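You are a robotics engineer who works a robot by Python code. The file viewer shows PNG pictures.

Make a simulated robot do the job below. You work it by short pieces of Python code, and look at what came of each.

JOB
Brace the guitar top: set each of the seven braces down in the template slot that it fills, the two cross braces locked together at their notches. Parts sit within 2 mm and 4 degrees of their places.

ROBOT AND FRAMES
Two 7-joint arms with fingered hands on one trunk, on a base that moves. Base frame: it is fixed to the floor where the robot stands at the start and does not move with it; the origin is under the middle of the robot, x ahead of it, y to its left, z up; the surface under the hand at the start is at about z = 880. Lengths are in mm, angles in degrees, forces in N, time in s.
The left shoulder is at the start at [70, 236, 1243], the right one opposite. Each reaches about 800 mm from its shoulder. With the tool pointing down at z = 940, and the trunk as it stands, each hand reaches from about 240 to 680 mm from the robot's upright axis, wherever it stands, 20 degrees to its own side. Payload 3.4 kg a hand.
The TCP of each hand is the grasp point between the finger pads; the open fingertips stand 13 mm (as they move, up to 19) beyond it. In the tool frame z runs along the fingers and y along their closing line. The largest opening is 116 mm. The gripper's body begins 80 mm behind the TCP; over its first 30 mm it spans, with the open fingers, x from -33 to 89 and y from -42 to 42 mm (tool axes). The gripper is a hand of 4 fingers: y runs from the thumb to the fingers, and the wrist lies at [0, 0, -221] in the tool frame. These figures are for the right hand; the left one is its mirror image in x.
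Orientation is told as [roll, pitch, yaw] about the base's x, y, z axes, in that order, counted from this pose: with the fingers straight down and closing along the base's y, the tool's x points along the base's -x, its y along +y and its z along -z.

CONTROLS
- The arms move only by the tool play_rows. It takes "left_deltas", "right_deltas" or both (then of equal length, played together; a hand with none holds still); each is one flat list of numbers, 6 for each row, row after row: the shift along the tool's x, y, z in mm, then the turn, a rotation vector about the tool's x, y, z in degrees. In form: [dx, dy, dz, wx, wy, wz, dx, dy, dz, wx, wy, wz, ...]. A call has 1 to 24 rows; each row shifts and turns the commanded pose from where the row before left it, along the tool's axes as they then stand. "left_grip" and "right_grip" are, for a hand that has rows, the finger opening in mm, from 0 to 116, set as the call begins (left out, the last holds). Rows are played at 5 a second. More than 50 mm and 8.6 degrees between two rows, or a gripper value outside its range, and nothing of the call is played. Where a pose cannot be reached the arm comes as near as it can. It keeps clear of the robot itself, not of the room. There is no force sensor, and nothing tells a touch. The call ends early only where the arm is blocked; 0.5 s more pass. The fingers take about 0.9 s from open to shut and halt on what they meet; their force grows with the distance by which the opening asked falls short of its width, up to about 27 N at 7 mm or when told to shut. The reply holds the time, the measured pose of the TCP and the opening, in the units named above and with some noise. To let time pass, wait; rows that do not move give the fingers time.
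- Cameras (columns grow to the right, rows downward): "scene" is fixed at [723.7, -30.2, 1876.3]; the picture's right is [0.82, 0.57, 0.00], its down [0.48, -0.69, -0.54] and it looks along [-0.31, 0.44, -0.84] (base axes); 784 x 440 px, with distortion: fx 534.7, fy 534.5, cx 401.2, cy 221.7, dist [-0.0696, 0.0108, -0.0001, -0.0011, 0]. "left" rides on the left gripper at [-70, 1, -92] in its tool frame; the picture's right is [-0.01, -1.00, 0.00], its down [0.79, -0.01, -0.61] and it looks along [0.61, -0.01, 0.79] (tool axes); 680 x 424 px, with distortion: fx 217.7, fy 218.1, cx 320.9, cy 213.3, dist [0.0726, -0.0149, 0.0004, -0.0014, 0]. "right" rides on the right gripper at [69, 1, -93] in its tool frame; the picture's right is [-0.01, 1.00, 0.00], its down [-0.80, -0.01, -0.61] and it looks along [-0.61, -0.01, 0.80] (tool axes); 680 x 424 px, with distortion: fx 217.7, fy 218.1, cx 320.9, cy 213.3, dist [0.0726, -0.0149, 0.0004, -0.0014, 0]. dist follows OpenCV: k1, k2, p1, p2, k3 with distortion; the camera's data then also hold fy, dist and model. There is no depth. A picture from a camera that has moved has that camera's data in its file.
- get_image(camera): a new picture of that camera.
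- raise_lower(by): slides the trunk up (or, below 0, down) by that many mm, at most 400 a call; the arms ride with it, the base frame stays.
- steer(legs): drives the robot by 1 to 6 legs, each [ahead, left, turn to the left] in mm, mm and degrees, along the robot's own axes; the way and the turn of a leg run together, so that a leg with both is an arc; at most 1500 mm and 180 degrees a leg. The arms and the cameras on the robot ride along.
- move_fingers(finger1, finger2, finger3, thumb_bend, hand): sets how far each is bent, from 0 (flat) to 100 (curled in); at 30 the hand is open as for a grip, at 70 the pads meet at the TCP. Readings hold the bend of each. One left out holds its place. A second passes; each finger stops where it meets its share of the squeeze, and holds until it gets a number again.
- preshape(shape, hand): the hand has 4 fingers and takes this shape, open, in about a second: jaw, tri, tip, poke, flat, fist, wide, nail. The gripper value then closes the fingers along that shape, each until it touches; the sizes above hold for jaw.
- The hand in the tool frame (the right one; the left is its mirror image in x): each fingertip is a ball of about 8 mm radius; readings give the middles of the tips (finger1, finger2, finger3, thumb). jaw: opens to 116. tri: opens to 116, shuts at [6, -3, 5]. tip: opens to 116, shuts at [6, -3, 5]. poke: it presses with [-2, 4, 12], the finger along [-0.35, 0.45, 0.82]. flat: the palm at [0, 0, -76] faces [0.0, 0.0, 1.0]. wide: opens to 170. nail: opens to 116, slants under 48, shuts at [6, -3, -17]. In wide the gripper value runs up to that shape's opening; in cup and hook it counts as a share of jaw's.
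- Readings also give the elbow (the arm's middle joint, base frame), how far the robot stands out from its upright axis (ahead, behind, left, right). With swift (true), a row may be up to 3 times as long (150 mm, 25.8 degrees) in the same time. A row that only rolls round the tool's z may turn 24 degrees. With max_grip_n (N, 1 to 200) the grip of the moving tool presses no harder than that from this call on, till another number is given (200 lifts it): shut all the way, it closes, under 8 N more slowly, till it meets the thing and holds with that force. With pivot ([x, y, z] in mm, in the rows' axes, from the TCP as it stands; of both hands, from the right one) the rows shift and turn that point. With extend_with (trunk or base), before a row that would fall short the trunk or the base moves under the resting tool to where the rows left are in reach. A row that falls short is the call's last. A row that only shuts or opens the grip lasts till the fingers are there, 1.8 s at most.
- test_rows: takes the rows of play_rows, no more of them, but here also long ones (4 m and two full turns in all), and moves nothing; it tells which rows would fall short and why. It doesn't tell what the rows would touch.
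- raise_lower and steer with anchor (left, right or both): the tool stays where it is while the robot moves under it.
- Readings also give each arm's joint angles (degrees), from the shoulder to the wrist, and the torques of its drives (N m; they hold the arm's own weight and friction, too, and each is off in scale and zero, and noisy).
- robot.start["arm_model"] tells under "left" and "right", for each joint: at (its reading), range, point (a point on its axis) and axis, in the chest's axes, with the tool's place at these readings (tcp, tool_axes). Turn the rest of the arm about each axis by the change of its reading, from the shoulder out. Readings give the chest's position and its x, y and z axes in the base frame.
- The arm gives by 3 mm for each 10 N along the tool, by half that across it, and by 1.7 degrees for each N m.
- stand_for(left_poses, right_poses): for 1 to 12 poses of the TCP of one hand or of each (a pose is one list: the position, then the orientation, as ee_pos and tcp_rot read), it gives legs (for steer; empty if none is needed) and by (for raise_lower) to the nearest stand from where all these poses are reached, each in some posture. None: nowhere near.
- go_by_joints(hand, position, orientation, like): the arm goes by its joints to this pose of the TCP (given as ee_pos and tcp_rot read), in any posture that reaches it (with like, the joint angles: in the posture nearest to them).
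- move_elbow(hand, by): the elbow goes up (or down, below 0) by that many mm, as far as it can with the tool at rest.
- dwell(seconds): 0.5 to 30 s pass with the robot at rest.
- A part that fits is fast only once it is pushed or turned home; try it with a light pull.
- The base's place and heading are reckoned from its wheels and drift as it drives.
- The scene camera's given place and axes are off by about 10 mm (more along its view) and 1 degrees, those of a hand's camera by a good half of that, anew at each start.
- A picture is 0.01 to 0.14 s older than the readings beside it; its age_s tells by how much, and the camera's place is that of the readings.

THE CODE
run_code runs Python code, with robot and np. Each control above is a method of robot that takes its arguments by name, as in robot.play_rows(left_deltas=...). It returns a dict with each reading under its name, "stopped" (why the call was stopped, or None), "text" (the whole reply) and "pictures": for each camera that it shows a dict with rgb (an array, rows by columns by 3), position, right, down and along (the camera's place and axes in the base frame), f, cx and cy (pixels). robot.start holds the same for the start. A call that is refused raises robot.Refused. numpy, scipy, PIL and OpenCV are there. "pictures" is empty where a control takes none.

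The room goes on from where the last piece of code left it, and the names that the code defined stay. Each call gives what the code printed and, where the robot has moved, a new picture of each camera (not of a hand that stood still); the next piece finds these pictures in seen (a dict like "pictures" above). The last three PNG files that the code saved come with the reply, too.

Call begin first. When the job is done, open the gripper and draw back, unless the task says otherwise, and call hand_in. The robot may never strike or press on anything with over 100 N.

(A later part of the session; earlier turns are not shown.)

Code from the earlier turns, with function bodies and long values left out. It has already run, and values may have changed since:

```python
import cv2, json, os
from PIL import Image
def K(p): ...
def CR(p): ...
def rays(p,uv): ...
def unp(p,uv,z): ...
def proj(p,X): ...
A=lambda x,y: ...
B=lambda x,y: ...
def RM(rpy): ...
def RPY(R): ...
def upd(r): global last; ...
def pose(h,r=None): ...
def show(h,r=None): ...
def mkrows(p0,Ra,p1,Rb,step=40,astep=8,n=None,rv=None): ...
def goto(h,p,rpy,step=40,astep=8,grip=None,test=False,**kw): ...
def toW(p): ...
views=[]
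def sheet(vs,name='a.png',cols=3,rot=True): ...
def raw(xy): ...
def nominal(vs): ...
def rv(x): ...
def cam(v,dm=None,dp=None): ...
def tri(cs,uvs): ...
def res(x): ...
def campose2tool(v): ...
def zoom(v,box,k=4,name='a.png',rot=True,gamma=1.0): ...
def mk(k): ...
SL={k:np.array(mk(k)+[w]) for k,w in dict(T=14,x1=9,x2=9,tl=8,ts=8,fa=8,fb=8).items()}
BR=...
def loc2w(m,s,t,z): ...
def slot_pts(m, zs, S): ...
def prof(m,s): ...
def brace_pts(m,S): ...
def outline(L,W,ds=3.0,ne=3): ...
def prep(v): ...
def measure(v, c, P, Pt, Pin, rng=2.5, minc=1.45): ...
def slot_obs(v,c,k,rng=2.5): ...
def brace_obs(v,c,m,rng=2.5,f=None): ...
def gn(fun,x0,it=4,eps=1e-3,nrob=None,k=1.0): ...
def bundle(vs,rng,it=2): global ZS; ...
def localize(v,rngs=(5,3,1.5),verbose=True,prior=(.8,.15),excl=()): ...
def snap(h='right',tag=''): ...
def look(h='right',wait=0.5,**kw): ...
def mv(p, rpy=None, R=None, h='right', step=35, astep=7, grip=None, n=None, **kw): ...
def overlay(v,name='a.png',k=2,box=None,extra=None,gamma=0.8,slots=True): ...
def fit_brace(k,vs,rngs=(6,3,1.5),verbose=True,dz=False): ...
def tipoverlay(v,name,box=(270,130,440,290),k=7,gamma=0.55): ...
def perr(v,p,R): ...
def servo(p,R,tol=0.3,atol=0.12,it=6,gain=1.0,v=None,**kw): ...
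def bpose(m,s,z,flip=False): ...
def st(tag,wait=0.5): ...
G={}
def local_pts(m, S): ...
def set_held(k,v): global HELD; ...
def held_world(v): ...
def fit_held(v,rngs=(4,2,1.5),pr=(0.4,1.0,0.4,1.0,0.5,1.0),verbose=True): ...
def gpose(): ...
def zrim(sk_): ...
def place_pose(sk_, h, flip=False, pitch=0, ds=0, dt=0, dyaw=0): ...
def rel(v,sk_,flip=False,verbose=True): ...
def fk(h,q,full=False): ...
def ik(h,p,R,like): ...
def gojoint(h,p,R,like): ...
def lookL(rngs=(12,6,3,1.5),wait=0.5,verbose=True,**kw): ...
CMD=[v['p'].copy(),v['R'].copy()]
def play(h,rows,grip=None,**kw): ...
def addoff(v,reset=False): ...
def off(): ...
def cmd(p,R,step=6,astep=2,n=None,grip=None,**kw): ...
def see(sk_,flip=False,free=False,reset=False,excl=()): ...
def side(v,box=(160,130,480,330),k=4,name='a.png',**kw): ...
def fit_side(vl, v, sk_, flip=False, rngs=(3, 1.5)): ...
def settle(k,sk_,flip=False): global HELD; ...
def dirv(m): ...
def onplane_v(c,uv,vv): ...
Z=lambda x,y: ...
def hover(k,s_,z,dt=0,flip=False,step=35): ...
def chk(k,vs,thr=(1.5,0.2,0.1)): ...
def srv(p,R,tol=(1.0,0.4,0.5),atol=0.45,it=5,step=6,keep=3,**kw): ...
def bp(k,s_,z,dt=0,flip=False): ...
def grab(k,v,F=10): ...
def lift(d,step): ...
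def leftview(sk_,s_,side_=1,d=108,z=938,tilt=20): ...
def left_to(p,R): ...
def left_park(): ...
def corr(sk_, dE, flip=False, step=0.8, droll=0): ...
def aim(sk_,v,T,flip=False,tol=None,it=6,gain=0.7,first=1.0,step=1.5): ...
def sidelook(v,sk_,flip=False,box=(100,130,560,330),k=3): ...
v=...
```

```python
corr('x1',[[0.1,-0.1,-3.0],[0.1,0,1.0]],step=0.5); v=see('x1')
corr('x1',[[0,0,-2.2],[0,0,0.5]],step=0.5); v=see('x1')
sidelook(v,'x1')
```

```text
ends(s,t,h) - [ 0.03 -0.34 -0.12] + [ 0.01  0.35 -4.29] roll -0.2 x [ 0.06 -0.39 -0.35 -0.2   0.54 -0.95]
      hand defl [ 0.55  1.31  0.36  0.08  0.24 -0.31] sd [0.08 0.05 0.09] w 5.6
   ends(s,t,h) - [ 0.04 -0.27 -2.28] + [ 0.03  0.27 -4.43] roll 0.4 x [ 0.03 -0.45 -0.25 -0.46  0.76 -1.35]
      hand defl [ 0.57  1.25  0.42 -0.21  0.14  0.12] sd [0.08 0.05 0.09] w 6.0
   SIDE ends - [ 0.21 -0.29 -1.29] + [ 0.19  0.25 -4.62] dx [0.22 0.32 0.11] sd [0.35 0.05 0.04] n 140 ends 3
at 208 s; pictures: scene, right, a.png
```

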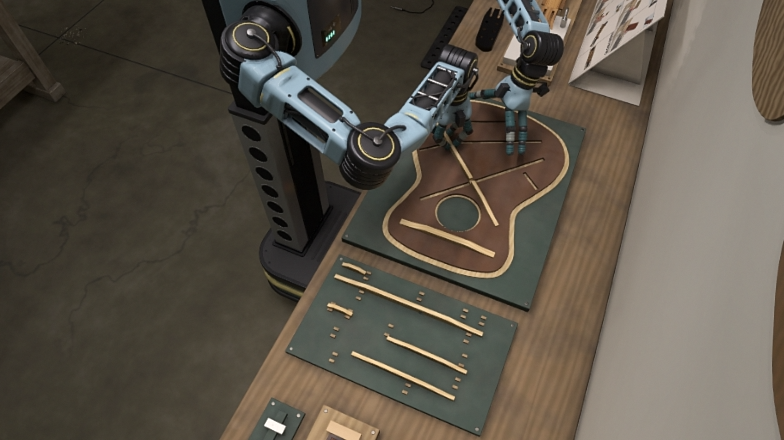

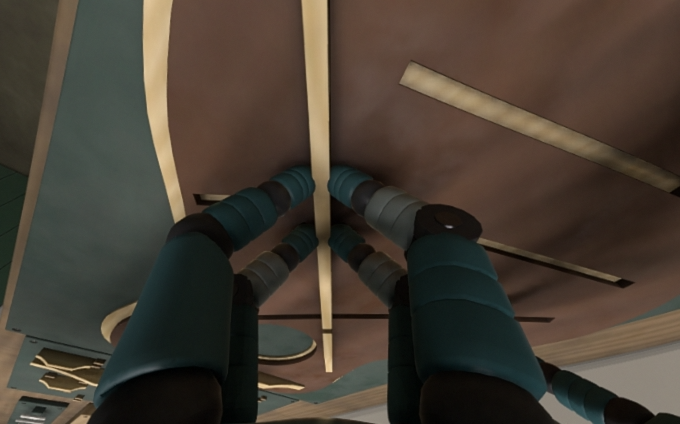

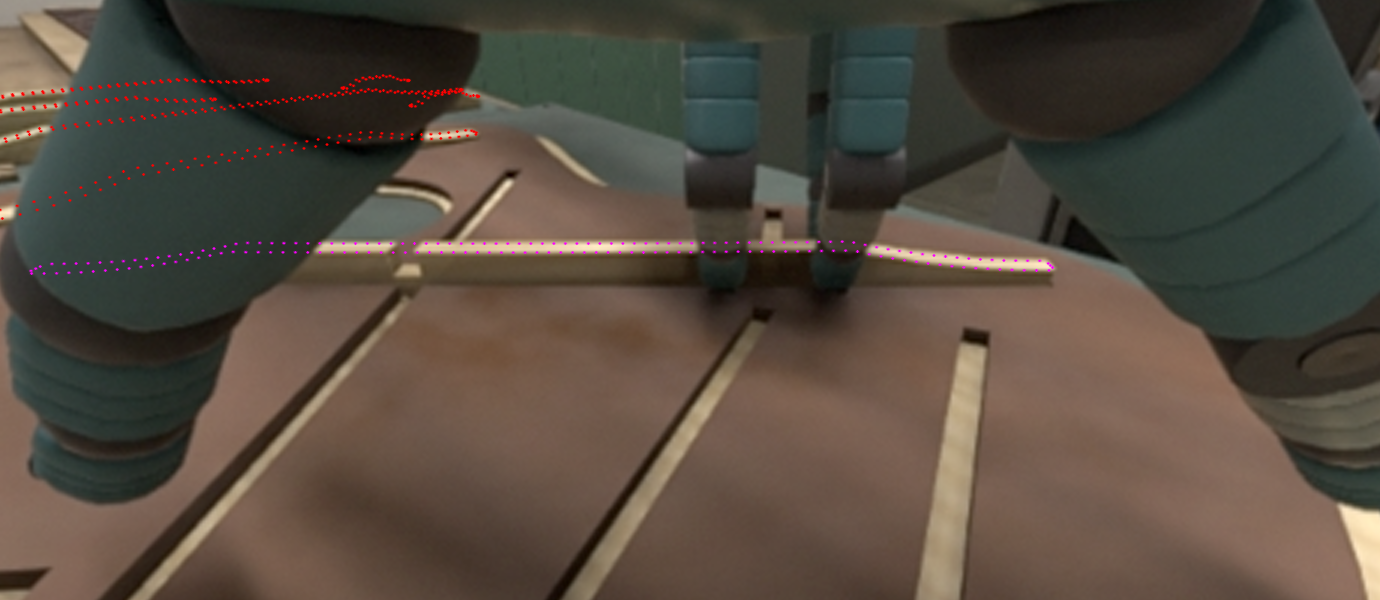

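```python
def seat(k,sk_,vs,flip=False):
    m=BR[k];ms=SL[sk_]
    def f(x,S):
        P=local_pts(m,S)@rv([0,x[3],x[4]]).T+x[:3]
        return P@rv([0,0,ms[2]+(180 if flip else 0)]).T+[ms[0],ms[1],zrim(sk_)]
    x=np.array([0,0,-5.,0,0])
    for rng in (4,2,1.5):
        ob=[(cam(v),)+brace_obs(v,cam(v),m,rng,lambda S:f(x,S)) for v in vs];n=sum(len(o[1]) for o in ob)
        fun=lambda x:np.concatenate([((proj(c,f(x,S))-M)*N).sum(1)/.4 for c,S,M,N in ob]+[(x-[0,0,-5,0,0])/5])
        x,r_,C=gn(fun,x,3,nrob=n)
    hh=np.radians(x[3])*m[3]/2
    print('SEAT',k,'s %.2f t %.2f yaw %.2f  h ends %.2f %.2f'%(x[0],x[1],x[4],x[2]+hh,x[2]-hh),'n',n,'mad %.2f'%(np.median(np.abs(r_[:n]))*.4),'sd',np.sqrt(np.diag(C)))
    H=m[5]-m[6];m[:2]=ms[:2]+rv([0,0,ms[2]+(180 if flip else 0)])[:2,:2]@x[:2];m[2]=ms[2]+(180 if flip else 0)+x[4];m[6]=zrim(sk_)+x[2]+8;m[5]=m[6]+H
    return x
def release(k,sk_,flip=False,op=15):
    play('right',[[0]*6]*5,grip=op)
    lift(9,3);lift(21,10)
    settle(k,sk_,flip)
    ex=('B'+k,)
    v=look(excl=ex); addoff(v,True)
    vl=lookL(rngs=(4,2,1.5),wait=0,excl=ex+tuple('B'+q for q in BR if BR[q][1]<300))
    seat(k,sk_,[v,vl],flip)
    im=overlay(vl,None,3,(100,130,560,330),slots=False); Image.fromarray(np.ascontiguousarray(im[::-1,::-1])).save('a.png')
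    return v
v=release('xB','x1')
```

```text
loc [488.65 651.66 949.99] [ -0.23  -0.3  -45.95] n 374 mad 0.10 dp [-0.45 -0.31 -0.93  0.01 -0.01  0.13] sd [0.1  0.06 0.11 0.02 0.02 0.01]
loc [580.52 715.63 948.34] [-0.48 20.01 45.57] n 205 mad 0.08 dp [ 1.51  0.7  10.75 -0.28 -0.49  0.53] sd [0.33 0.14 0.09 0.03 0.06 0.04]
SEAT xB s 0.21 t 0.27 yaw 0.01  h ends -4.72 -4.87 n 382 mad 0.10 sd [0.32 0.03 0.05 0.03 0.01]
at 213 s; pictures: scene, right, a.png
```

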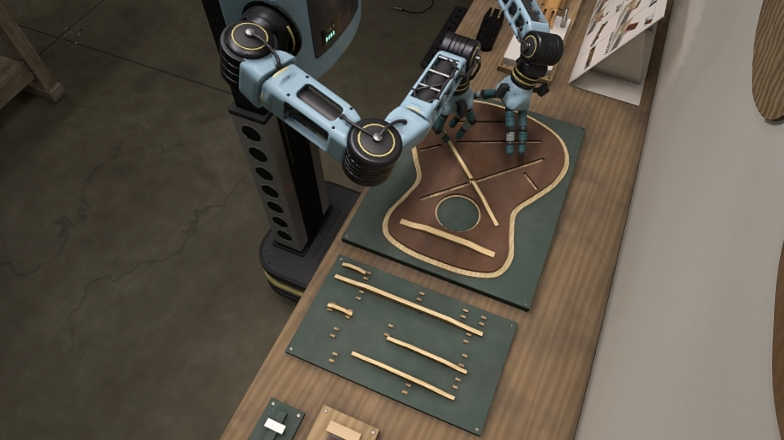

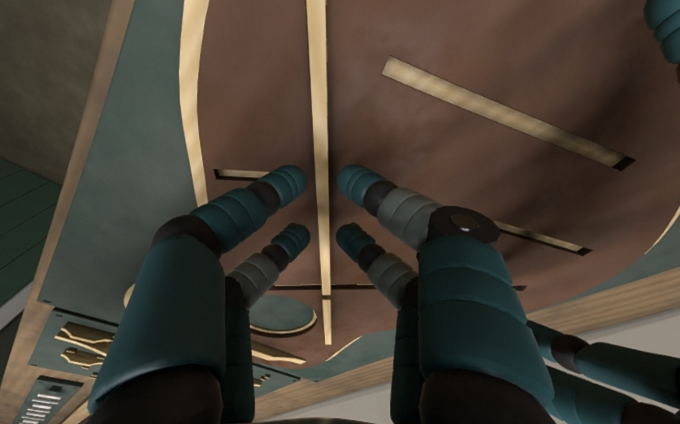

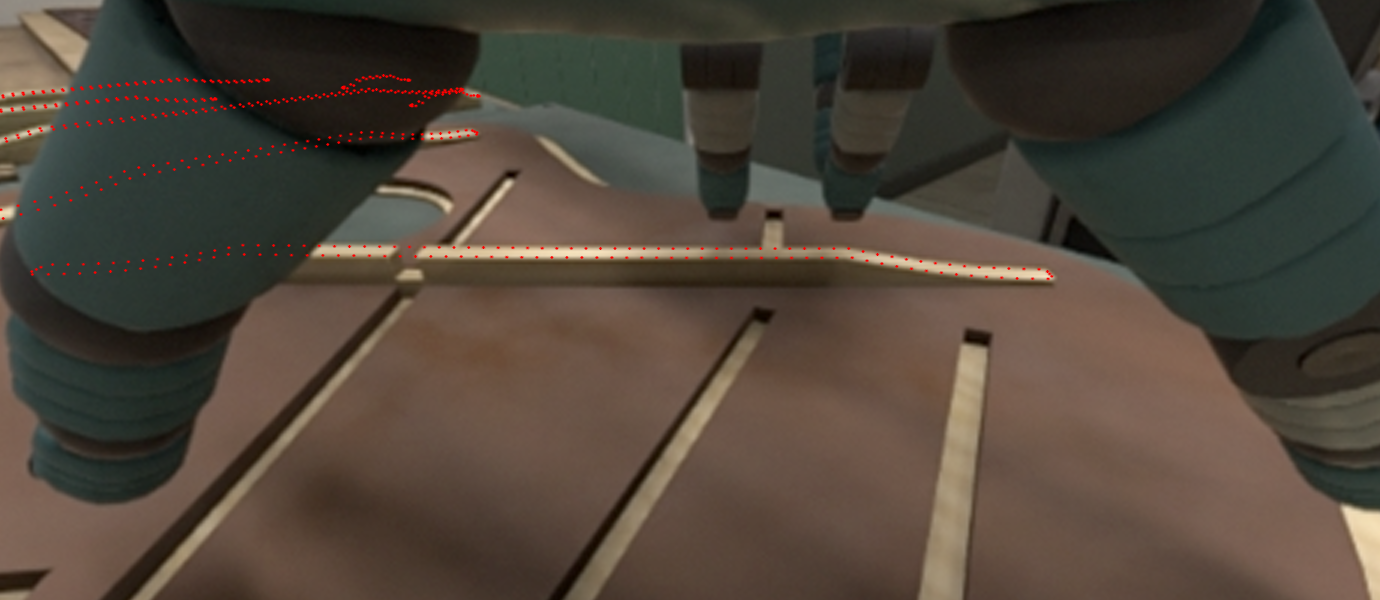

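```python
left_park()
lift(30,15)
cmd(*bp('xA',-8,985),step=35,astep=7); v=look(); addoff(v,True)
for k in ('xA','t1','t2','f1','f2'): chk(k,[v])
def ortho(v,z,u0,u1,v0,v1,k=3):
    uu,vv=np.meshgrid(np.arange(u0,u1,1/k),np.arange(v1,v0,-1/k))
    q=proj(cam(v),np.c_[uu.ravel(),vv.ravel(),np.full(uu.size,z)]).astype(np.float32)
    im=cv2.remap(v['rgb'],q[:,0].reshape(uu.shape),q[:,1].reshape(uu.shape),cv2.INTER_CUBIC)
    im=(255*(im/255.)**.75).astype(np.uint8)
    for u in range(int(np.ceil(u0/20)*20),u1,20):
        cv2.line(im,((u-u0)*k,0),((u-u0)*k,8),(255,255,0));cv2.putText(im,str(u),((u-u0)*k-12,22),0,.4,(255,255,0))
    for w in range(int(np.ceil(v0/20)*20),v1,20):
        cv2.line(im,(0,(v1-w)*k),(8,(v1-w)*k),(255,255,0));cv2.putText(im,str(w),(10,(v1-w)*k+4),0,.4,(255,255,0))
    return im
Image.fromarray(ortho(views[16],893.4,380,790,55,295,4)).save('a.png')
```

```text
loc [551.18 230.97 984.54] [-0.1   0.    0.17] n 456 mad 0.10 dp [ 0.3   0.27 -0.24 -0.02  0.01 -0.07] sd [0.08 0.04 0.03 0.01 0.03 0.01]
    xA unmoved [0.05 0.   0.02]
    t1 unmoved [-0.13 -0.04  0.01]
    t2 unmoved [-0.07 -0.07 -0.09]
    f1 unmoved [0. 0. 0.]
    f2 MOVED [ 0.09 -0.07  0.25]
at 221 s; pictures: scene, right, left, a.png
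```

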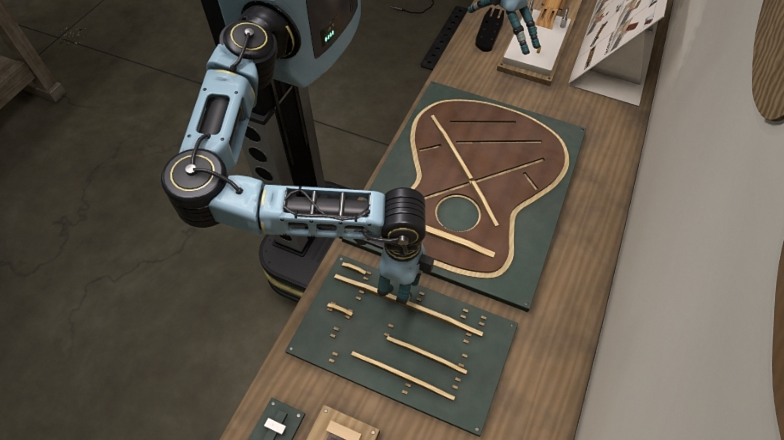

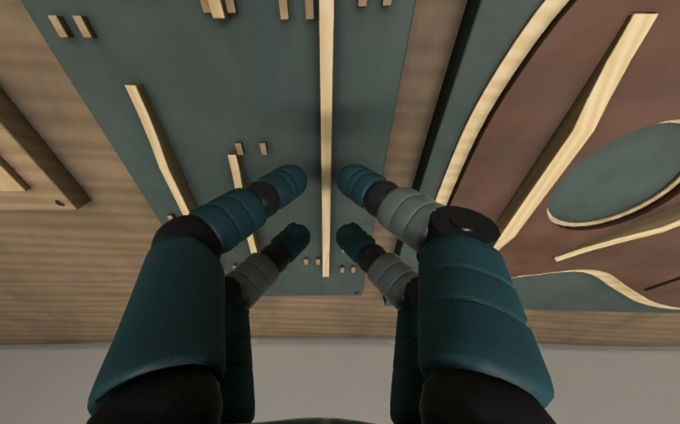

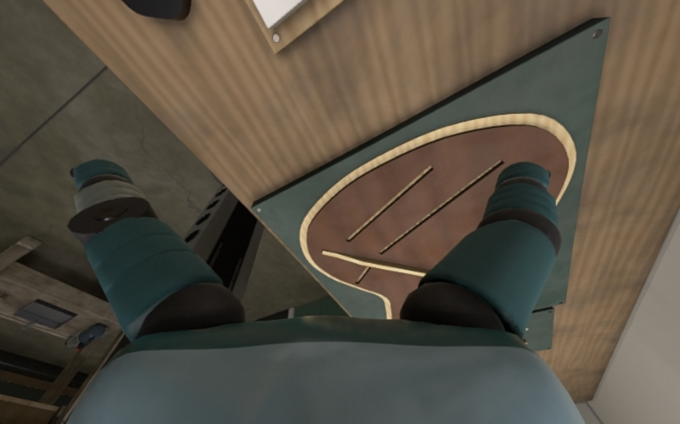

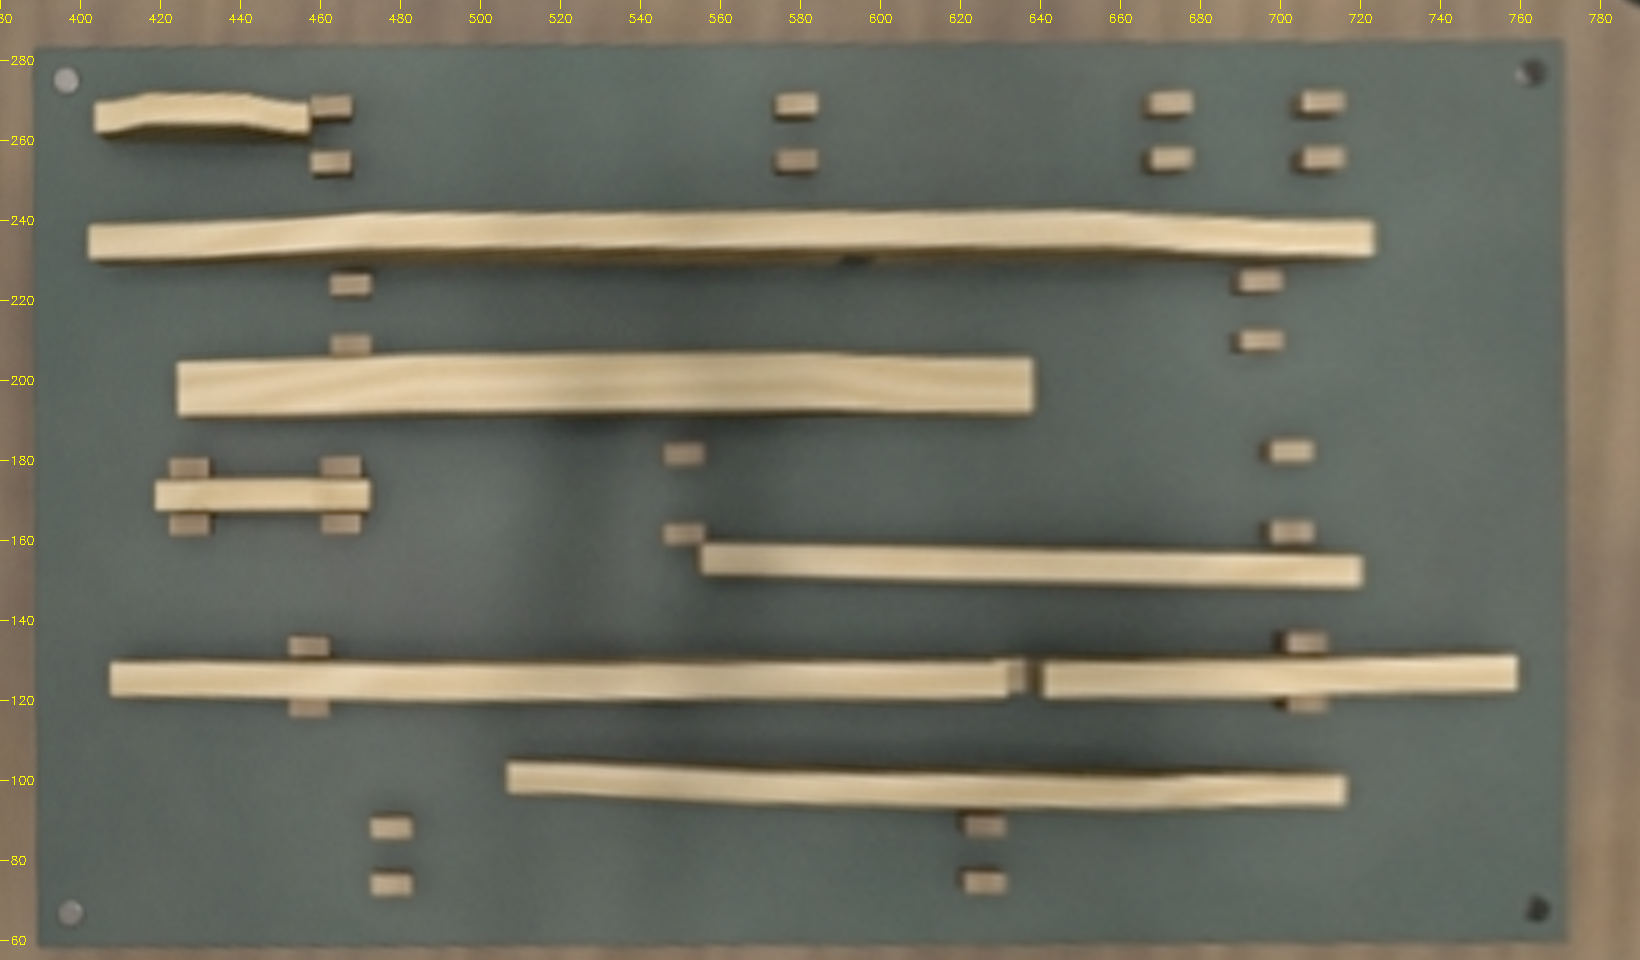

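```python
BR['f2'][:3]=[446.44,171.11,0.24]
cmd(*bp('xA',-14,930,-0.3),step=20); v=look(); addoff(v,True); chk('xA',[v]); print(v['w'],v['tips'].ravel())
v=srv(*bp('xA',-14,915,-0.3),tol=(1.5,0.8,1.2)); chk('xA',[v])
v=srv(*bp('xA',-14,907.9,-0.3),tol=(1.2,0.6,0.4),step=2,it=5); x=chk('xA',[v])
if np.abs(x[1:]).max()<0.3 and abs(x[0])<1.5:
    v=grab('xA',v)
    lift(8,2); v=look(); fit_held(v); print(v['w'])
    lift(50,10); v=look(); fit_held(v,rngs=(6,3,1.5)); print(v['w']); addoff(v,True)
overlay(v,'a.png',2,extra=v.get('held'))
```

```text
loc [547.73 234.39 930.72] [-0.11  0.01  0.21] n 364 mad 0.12 dp [-0.87 -0.03  0.43  0.02  0.02  0.03] sd [0.06 0.02 0.02 0.01 0.03 0.01]
    xA unmoved [-0.24 -0.01  0.  ]
16.3 [ 18.8  15.1   4.5 -18.4  16.2   4.3 -19.4 -15.9   3.9  18.6 -15.1   3.9]
   tool err [-1.76  0.36 -0.8 ] [ 0.11  0.01 -0.06]
   tool err [-0.6   0.13  0.9 ] [ 0.1   0.03 -0.04]
    xA unmoved [-0.82 -0.01  0.  ]
   tool err [ 0.07  0.63 -0.34] [ 0.1   0.02 -0.04]
   tool err [ 0.05  0.61 -0.39] [ 0.1   0.02 -0.04]
   tool err [ 0.    0.02 -0.71] [-0.39  0.26 -0.03]
   tool err [0.61 0.52 0.75] [-0.38  0.26 -0.05]
   tool err [ 0.56 -0.1   0.92] [-0.13 -0.32 -0.05]
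    xA unmoved [-0.59 -0.01  0.01]
held x [ 0.01 -0.03 -0.32  0.46  0.18 -0.02] n 152 ends 3 mad 0.10 sd [0.4  0.04 0.28 0.63 0.12 0.02]
t0 [-14.46   0.35  16.77]
loc [546.6  233.19 906.85] [ 0.18 -0.34  0.26] n 175 mad 0.14 dp [-0.18 -0.3   0.75 -0.05  0.05  0.06] sd [0.06 0.1  0.04 0.02 0.03 0.03]
held x [-0.03 -0.2  -0.62  1.34  0.11 -0.22] n 144 ends 3 mad 0.11 sd [0.4  0.04 0.28 0.63 0.12 0.02]
7.7 [ 19.2   9.1   4.1 -19.2   8.6   4.1 -19.5  -9.7   4.3  18.7  -9.8   3.4]
loc [547.43 232.53 915.35] [ 0.17 -0.34  0.26] n 192 mad 0.15 dp [-0.45 -0.78  0.76 -0.07  0.13  0.04] sd [0.06 0.09 0.03 0.02 0.03 0.03]
held x [-0.02 -0.2  -0.63  1.33  0.11 -0.22] n 145 ends 3 mad 0.10 sd [0.4  0.04 0.28 0.63 0.12 0.02]
7.7
loc [546.86 232.57 964.54] [ 0.15 -0.34  0.22] n 277 mad 0.10 dp [ 0.15 -0.67  0.12 -0.09  0.07  0.02] sd [0.07 0.08 0.03 0.02 0.03 0.02]
held x [-0.02 -0.31 -0.56 -0.   -0.08 -0.5 ] n 142 ends 3 mad 0.10 sd [0.4  0.04 0.29 0.63 0.12 0.02]
7.2
at 238 s; pictures: scene, right, a.png
```

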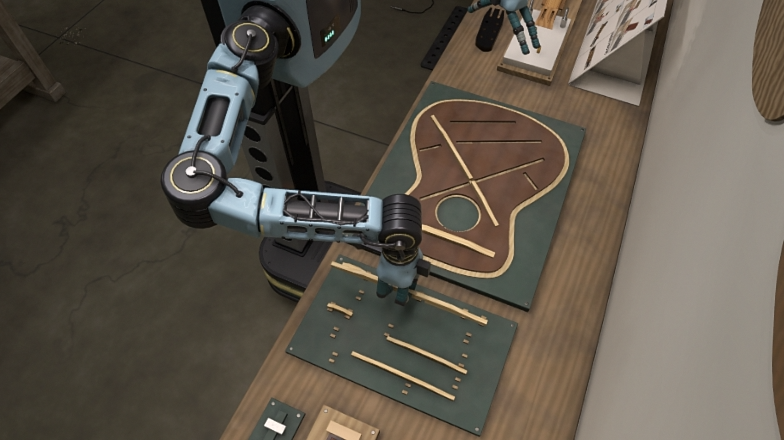

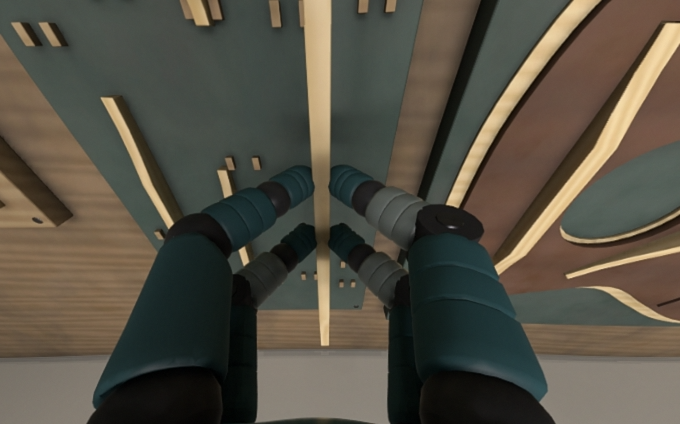

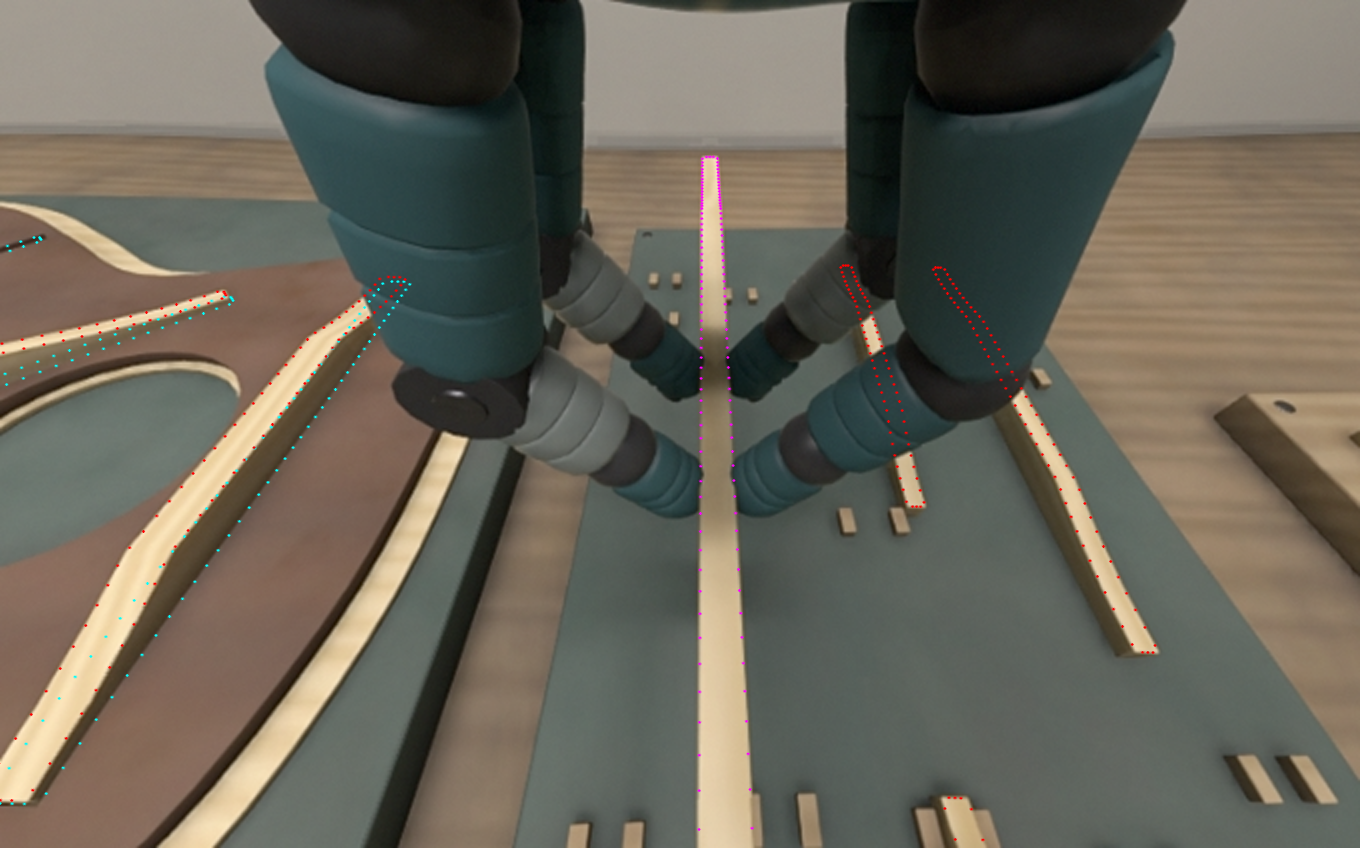

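```python
lift(20,10)
cmd(*place_pose('x2',65,flip=True),step=20,astep=6); v=see('x2',True,free=True,reset=True); show('right')
cmd(*place_pose('x2',22,flip=True),step=10); v=see('x2',True,free=True,reset=True)
left_to(*leftview('x2',-25))
v=see('x2',True,free=True,reset=True)
LDP=np.array([0,0,10.,0,0,0]); vl=lookL(excl=('x2',)+tuple('B'+k for k in BR if BR[k][1]<300)); LDP=vl['dp'].copy()
im=overlay(vl,None,3,(100,60,560,330),extra=v['held']); Image.fromarray(np.ascontiguousarray(im[::-1,::-1])).save('a.png')
fit_side(vl,v,'x2',True)
```

```text
ends(s,t,h) - [-2.02 -0.41 67.56] + [-2.02  1.24 68.57] roll 0.4 x [-0.04 -0.32 -0.35 -0.75 -0.3  -0.48]
      hand defl [0. 0. 0. 0. 0. 0.] sd [0.08 0.05 0.08] w 7.1
right [612.9  596.51 989.3 ] [  -0.2   -0.4 -134.7] w 7.1 q [76.9, 18.9, -78.9, 81.6, 76.9, -94.8, 106.1]
   ends(s,t,h) - [ 0.82  1.77 23.58] + [ 0.81  0.58 22.17] roll 0.0 x [-0.04 -0.31 -0.49 -0.71 -0.25 -0.48]
      hand defl [0. 0. 0. 0. 0. 0.] sd [0.09 0.04 0.06] w 7.1
left [508.66 642.5  936.6 ] [  0.   19.9 135.2] w 167.1 q [73.0, 31.7, -92.6, 118.7, -122.4, 72.6, 135.4]
   ends(s,t,h) - [ 1.32  1.55 23.67] + [ 1.31  1.91 22.3 ] roll -0.4 x [ 0.02 -0.24 -0.7  -0.33 -0.31 -0.76]
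      hand defl [0. 0. 0. 0. 0. 0.] sd [0.09 0.04 0.06] w 7.3
loc [508.32 644.55 947.85] [ -0.41  19.77 135.59] n 427 mad 0.11 dp [-1.35  1.52 10.96  0.36 -0.23  0.55] sd [0.03 0.02 0.07 0.02 0.04 0.02]
   SIDE ends - [ 1.35  1.45 23.72] + [ 1.35  1.81 21.96] dx [ 0.09 -0.41 -0.11] sd [0.64 0.05 0.05] n 114 ends 0
at 254 s; pictures: scene, right, left, a.png
```

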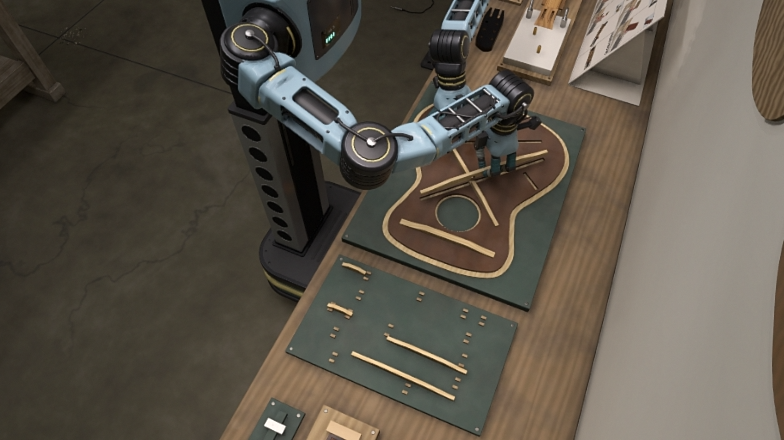

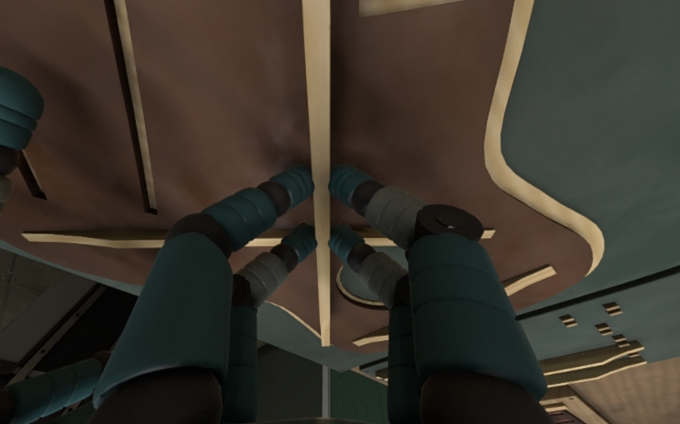

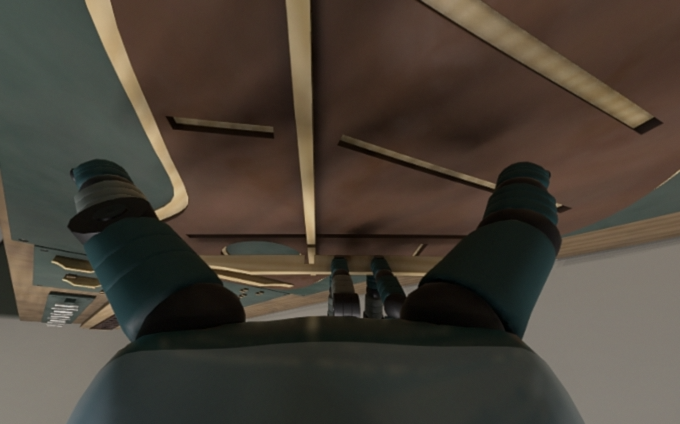

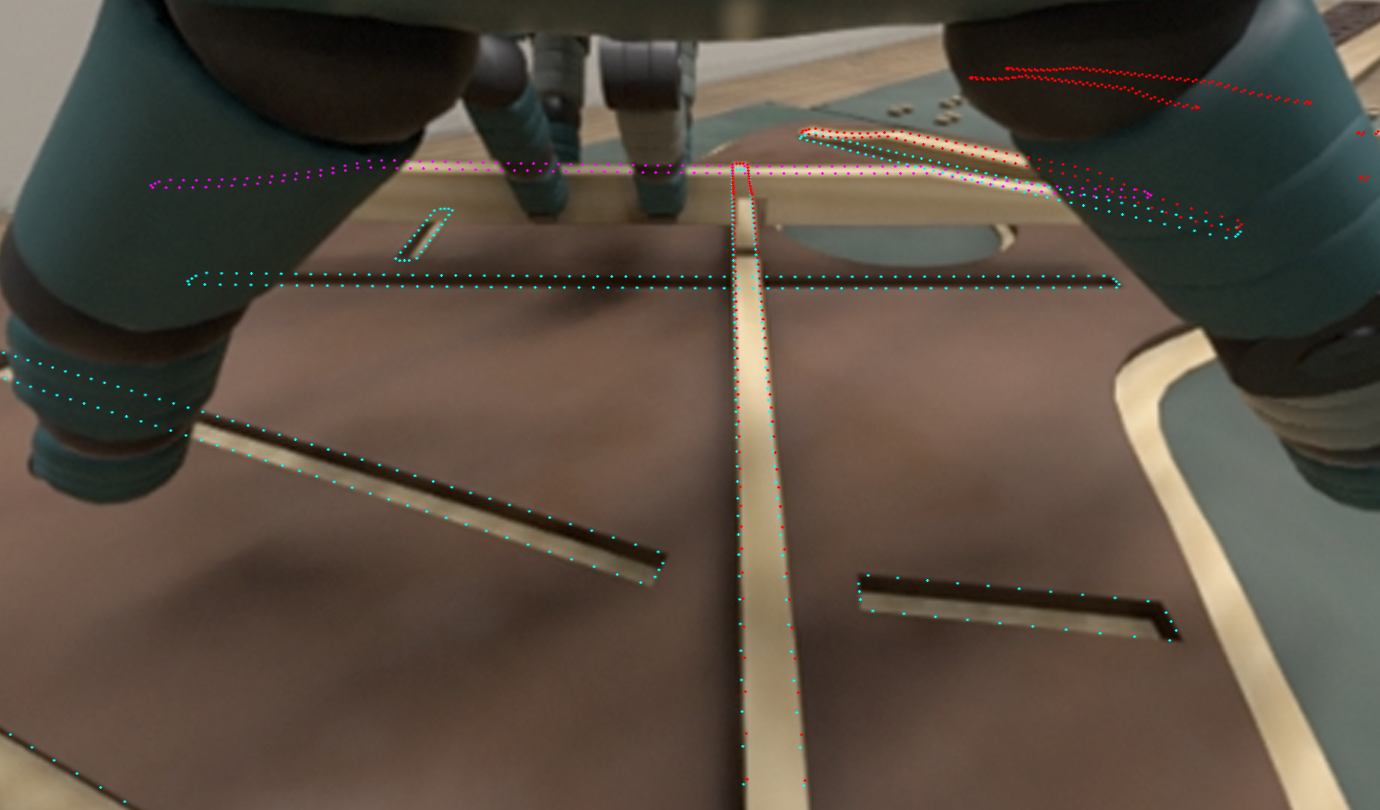

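```python
def mid(E,s_): 
    a=s_/BR[G['k']][3]+.5; return E[0]*(1-a)+E[1]*a
v=aim('x2',v,[[-0.2,0.15,14],[-0.2,0.15,13.5]],True,tol=np.array([[0.6,0.9,1.5]]*2),it=4,gain=0.5,step=2)
print(mid(v['E'],32.8))
corr('x2',np.array([[-0.2,0.15,5.5],[-0.2,0.15,5.0]])*[0,0,1]-v['E']*[0,0,1],True,step=1.5); v=see('x2',True,free=True); print(mid(v['E'],32.8))
sidelook(v,'x2',True,box=(200,190,440,290),k=6)
```

```text
ends(s,t,h) - [ 0.39 -1.62 11.11] + [ 0.38 -1.29 13.83] roll -0.6 x [-0.02 -0.25 -0.71 -0.33 -0.55 -0.77]
      hand defl [-0.21 -0.76  0.73  0.11 -0.18 -0.02] sd [0.09 0.03 0.05] w 7.3
   ends(s,t,h) - [-0.37 -1.87 13.38] + [-0.38 -1.5  12.53] roll -0.5 x [ 0.03 -0.26 -0.63 -0.29 -0.32 -0.77]
      hand defl [ 0.08 -1.23  0.49 -0.03 -0.03 -0.04] sd [0.08 0.03 0.05] w 7.3
   ends(s,t,h) - [ 1.13 -1.22 12.55] + [ 1.12 -0.73 14.59] roll -0.6 x [-0.06 -0.25 -0.76 -0.25 -0.84 -0.78]
      hand defl [-0.86 -1.07  0.39 -0.02 -0.   -0.06] sd [0.09 0.03 0.05] w 7.3
   ends(s,t,h) - [-0.22 -0.43 14.13] + [-0.22 -0.04 13.3 ] roll -0.5 x [ 0.02 -0.25 -0.65 -0.31 -0.31 -0.77]
      hand defl [-0.25 -0.74  0.12 -0.01 -0.19 -0.08] sd [0.07 0.03 0.05] w 7.3
[-0.22 -0.19 13.63]
   ends(s,t,h) - [-0.6  -0.11  5.21] + [-0.6   0.11  4.3 ] roll -0.5 x [ 0.01 -0.24 -0.72 -0.31 -0.3  -0.77]
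      hand defl [ 0.21 -0.01  0.3  -0.02 -0.06 -0.03] sd [0.08 0.03 0.05] w 7.3
[-0.6   0.03  4.66]
   SIDE ends - [-0.71 -0.21  4.9 ] + [-0.71  0.01  3.9 ] dx [-0.05 -0.63 -0.16] sd [0.55 0.04 0.04] n 145 ends 0
at 261 s; pictures: scene, right, a.png
```

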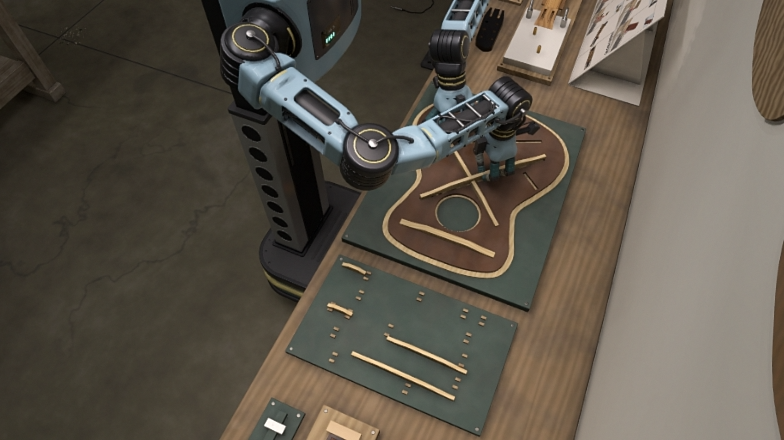

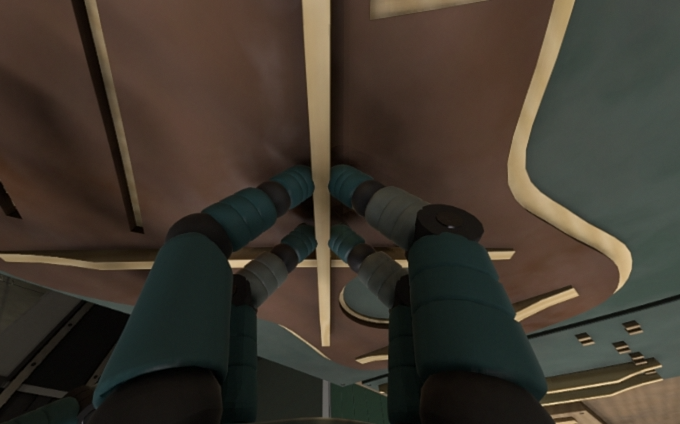

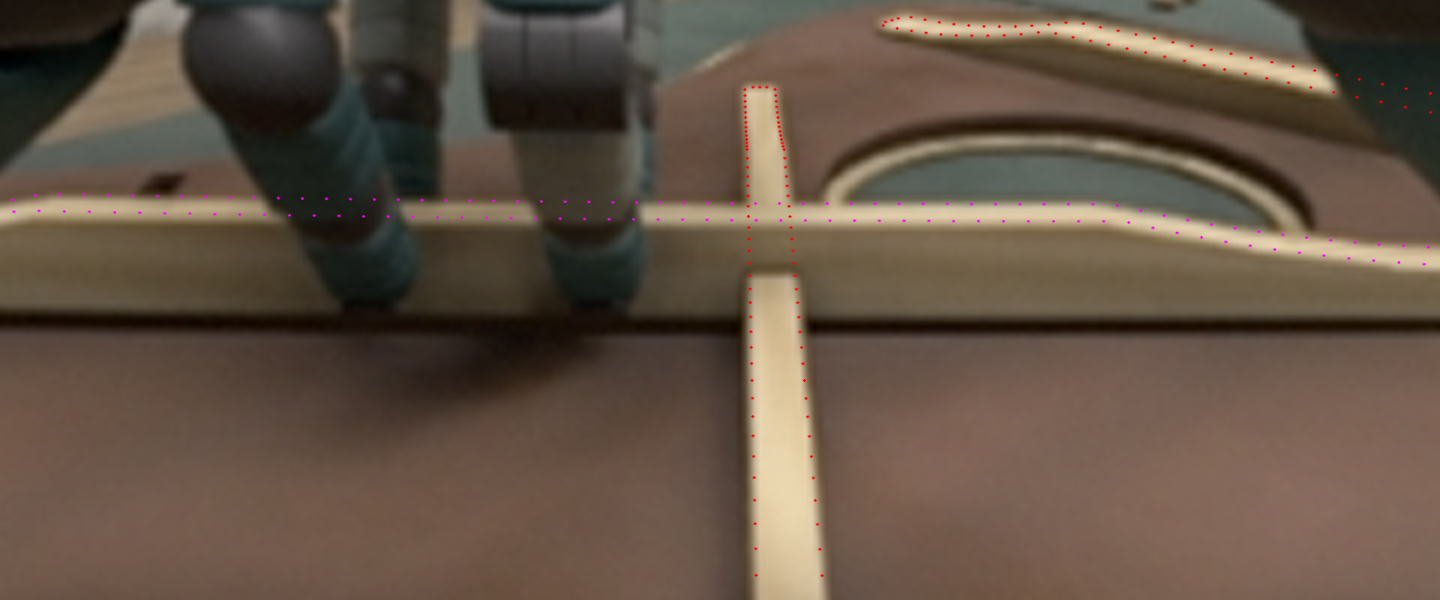

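```python
corr('x2',[[0.3,0.1,-3.0],[0.3,0.1,-3.0]],True,step=0.6); v=see('x2',True); print(mid(v['E'],32.8))
if mid(v['E'],32.8)[2]<2.6:
    corr('x2',[[0,0,-2.8],[0,0,-2.8]],True,step=0.5); v=see('x2',True); print(mid(v['E'],32.8))
sidelook(v,'x2',True,box=(200,190,440,290),k=6)
```

```text
ends(s,t,h) - [ 0.08 -0.99  1.46] + [ 0.08 -0.08  0.91] roll -0.6 x [-0.05 -0.23 -0.47 -0.2  -0.37 -0.87]
      hand defl [-0.11 -0.67  0.65 -0.04 -0.06 -0.06] sd [0.1  0.04 0.05] w 7.3
[ 0.08 -0.44  1.13]
   ends(s,t,h) - [ 0.28 -0.21 -1.13] + [ 0.28 -0.36 -2.15] roll -0.4 x [ 0.02 -0.17 -0.6  -0.36 -0.33 -0.71]
      hand defl [-0.4  -0.46  0.77 -0.06 -0.01 -0.01] sd [0.1  0.05 0.05] w 7.3
[ 0.28 -0.3  -1.74]
   SIDE ends - [ 0.72 -0.3  -1.02] + [ 0.72 -0.47 -2.84] dx [ 0.49 -0.56 -0.03] sd [0.34 0.04 0.03] n 156 ends 3
at 266 s; pictures: scene, right, a.png
```

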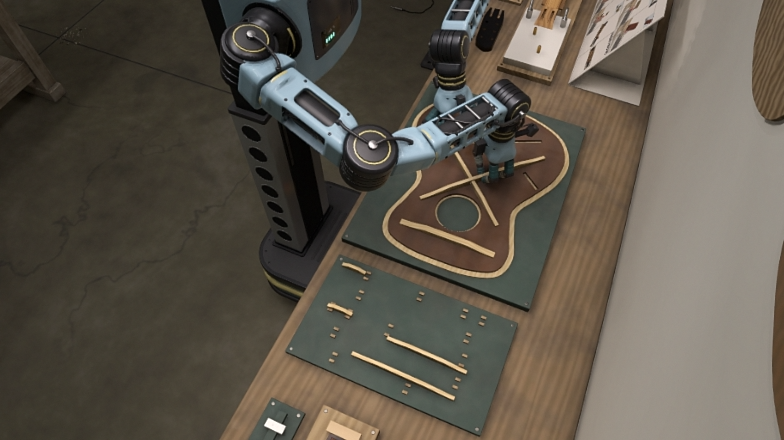

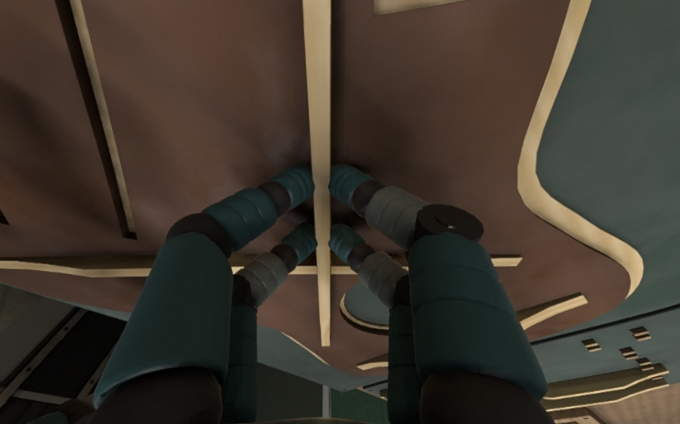

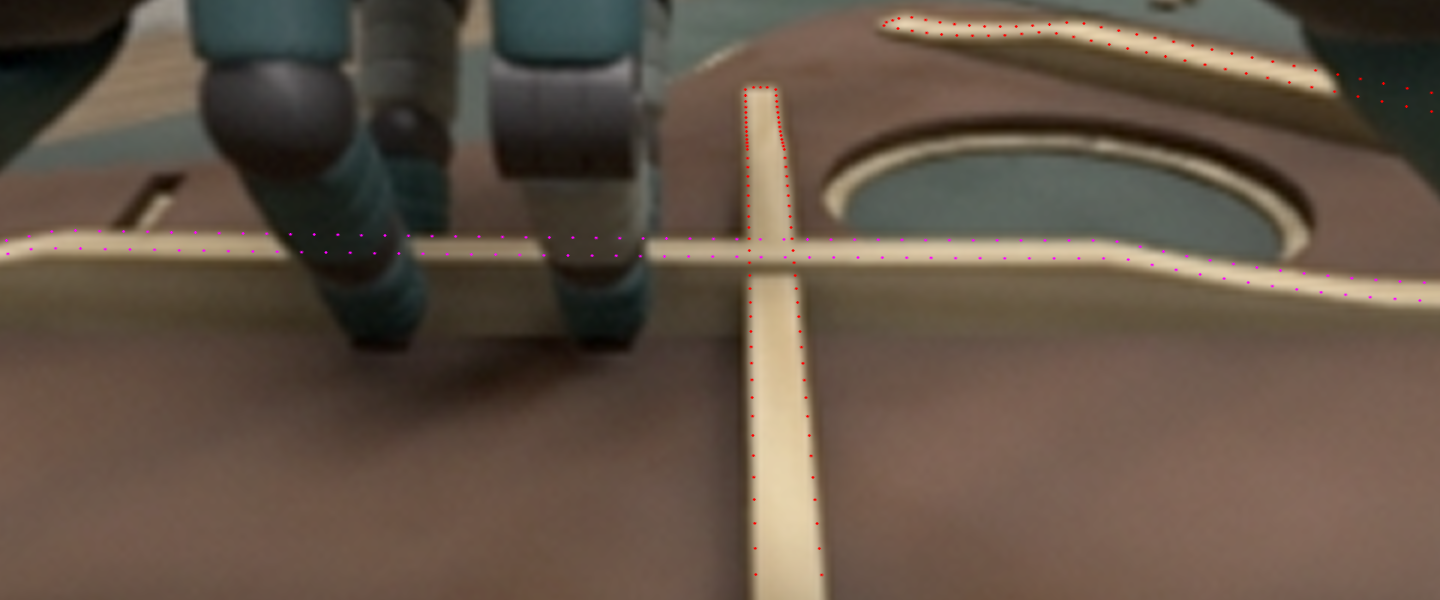

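```python
v=release('xA','x2',True)
seat('xB','x1',views[-2:])
vl=views[-1]
Image.fromarray(np.ascontiguousarray((255*(vl['rgb'][190:290,200:440][::-1,::-1]/255.)**.7).astype(np.uint8))).resize((1440,600),Image.BICUBIC).save('a.png')
```

```text
loc [611.86 596.87 950.12] [  -0.67    0.16 -135.3 ] n 394 mad 0.14 dp [ 0.33  0.12  0.    0.15 -0.05 -0.02] sd [0.07 0.04 0.07 0.01 0.02 0.02]
loc [508.33 644.41 947.71] [ -0.53  19.84 135.65] n 467 mad 0.12 dp [-1.28  1.42 10.83  0.38 -0.36  0.65] sd [0.03 0.03 0.07 0.02 0.04 0.01]
SEAT xA s 0.55 t 0.08 yaw 0.00  h ends -4.86 -5.14 n 352 mad 0.10 sd [0.3  0.02 0.04 0.03 0.02]
SEAT xB s -0.82 t 0.21 yaw -0.06  h ends -4.96 -4.72 n 299 mad 0.11 sd [0.32 0.03 0.06 0.04 0.02]
at 270 s; pictures: scene, right, a.png
```

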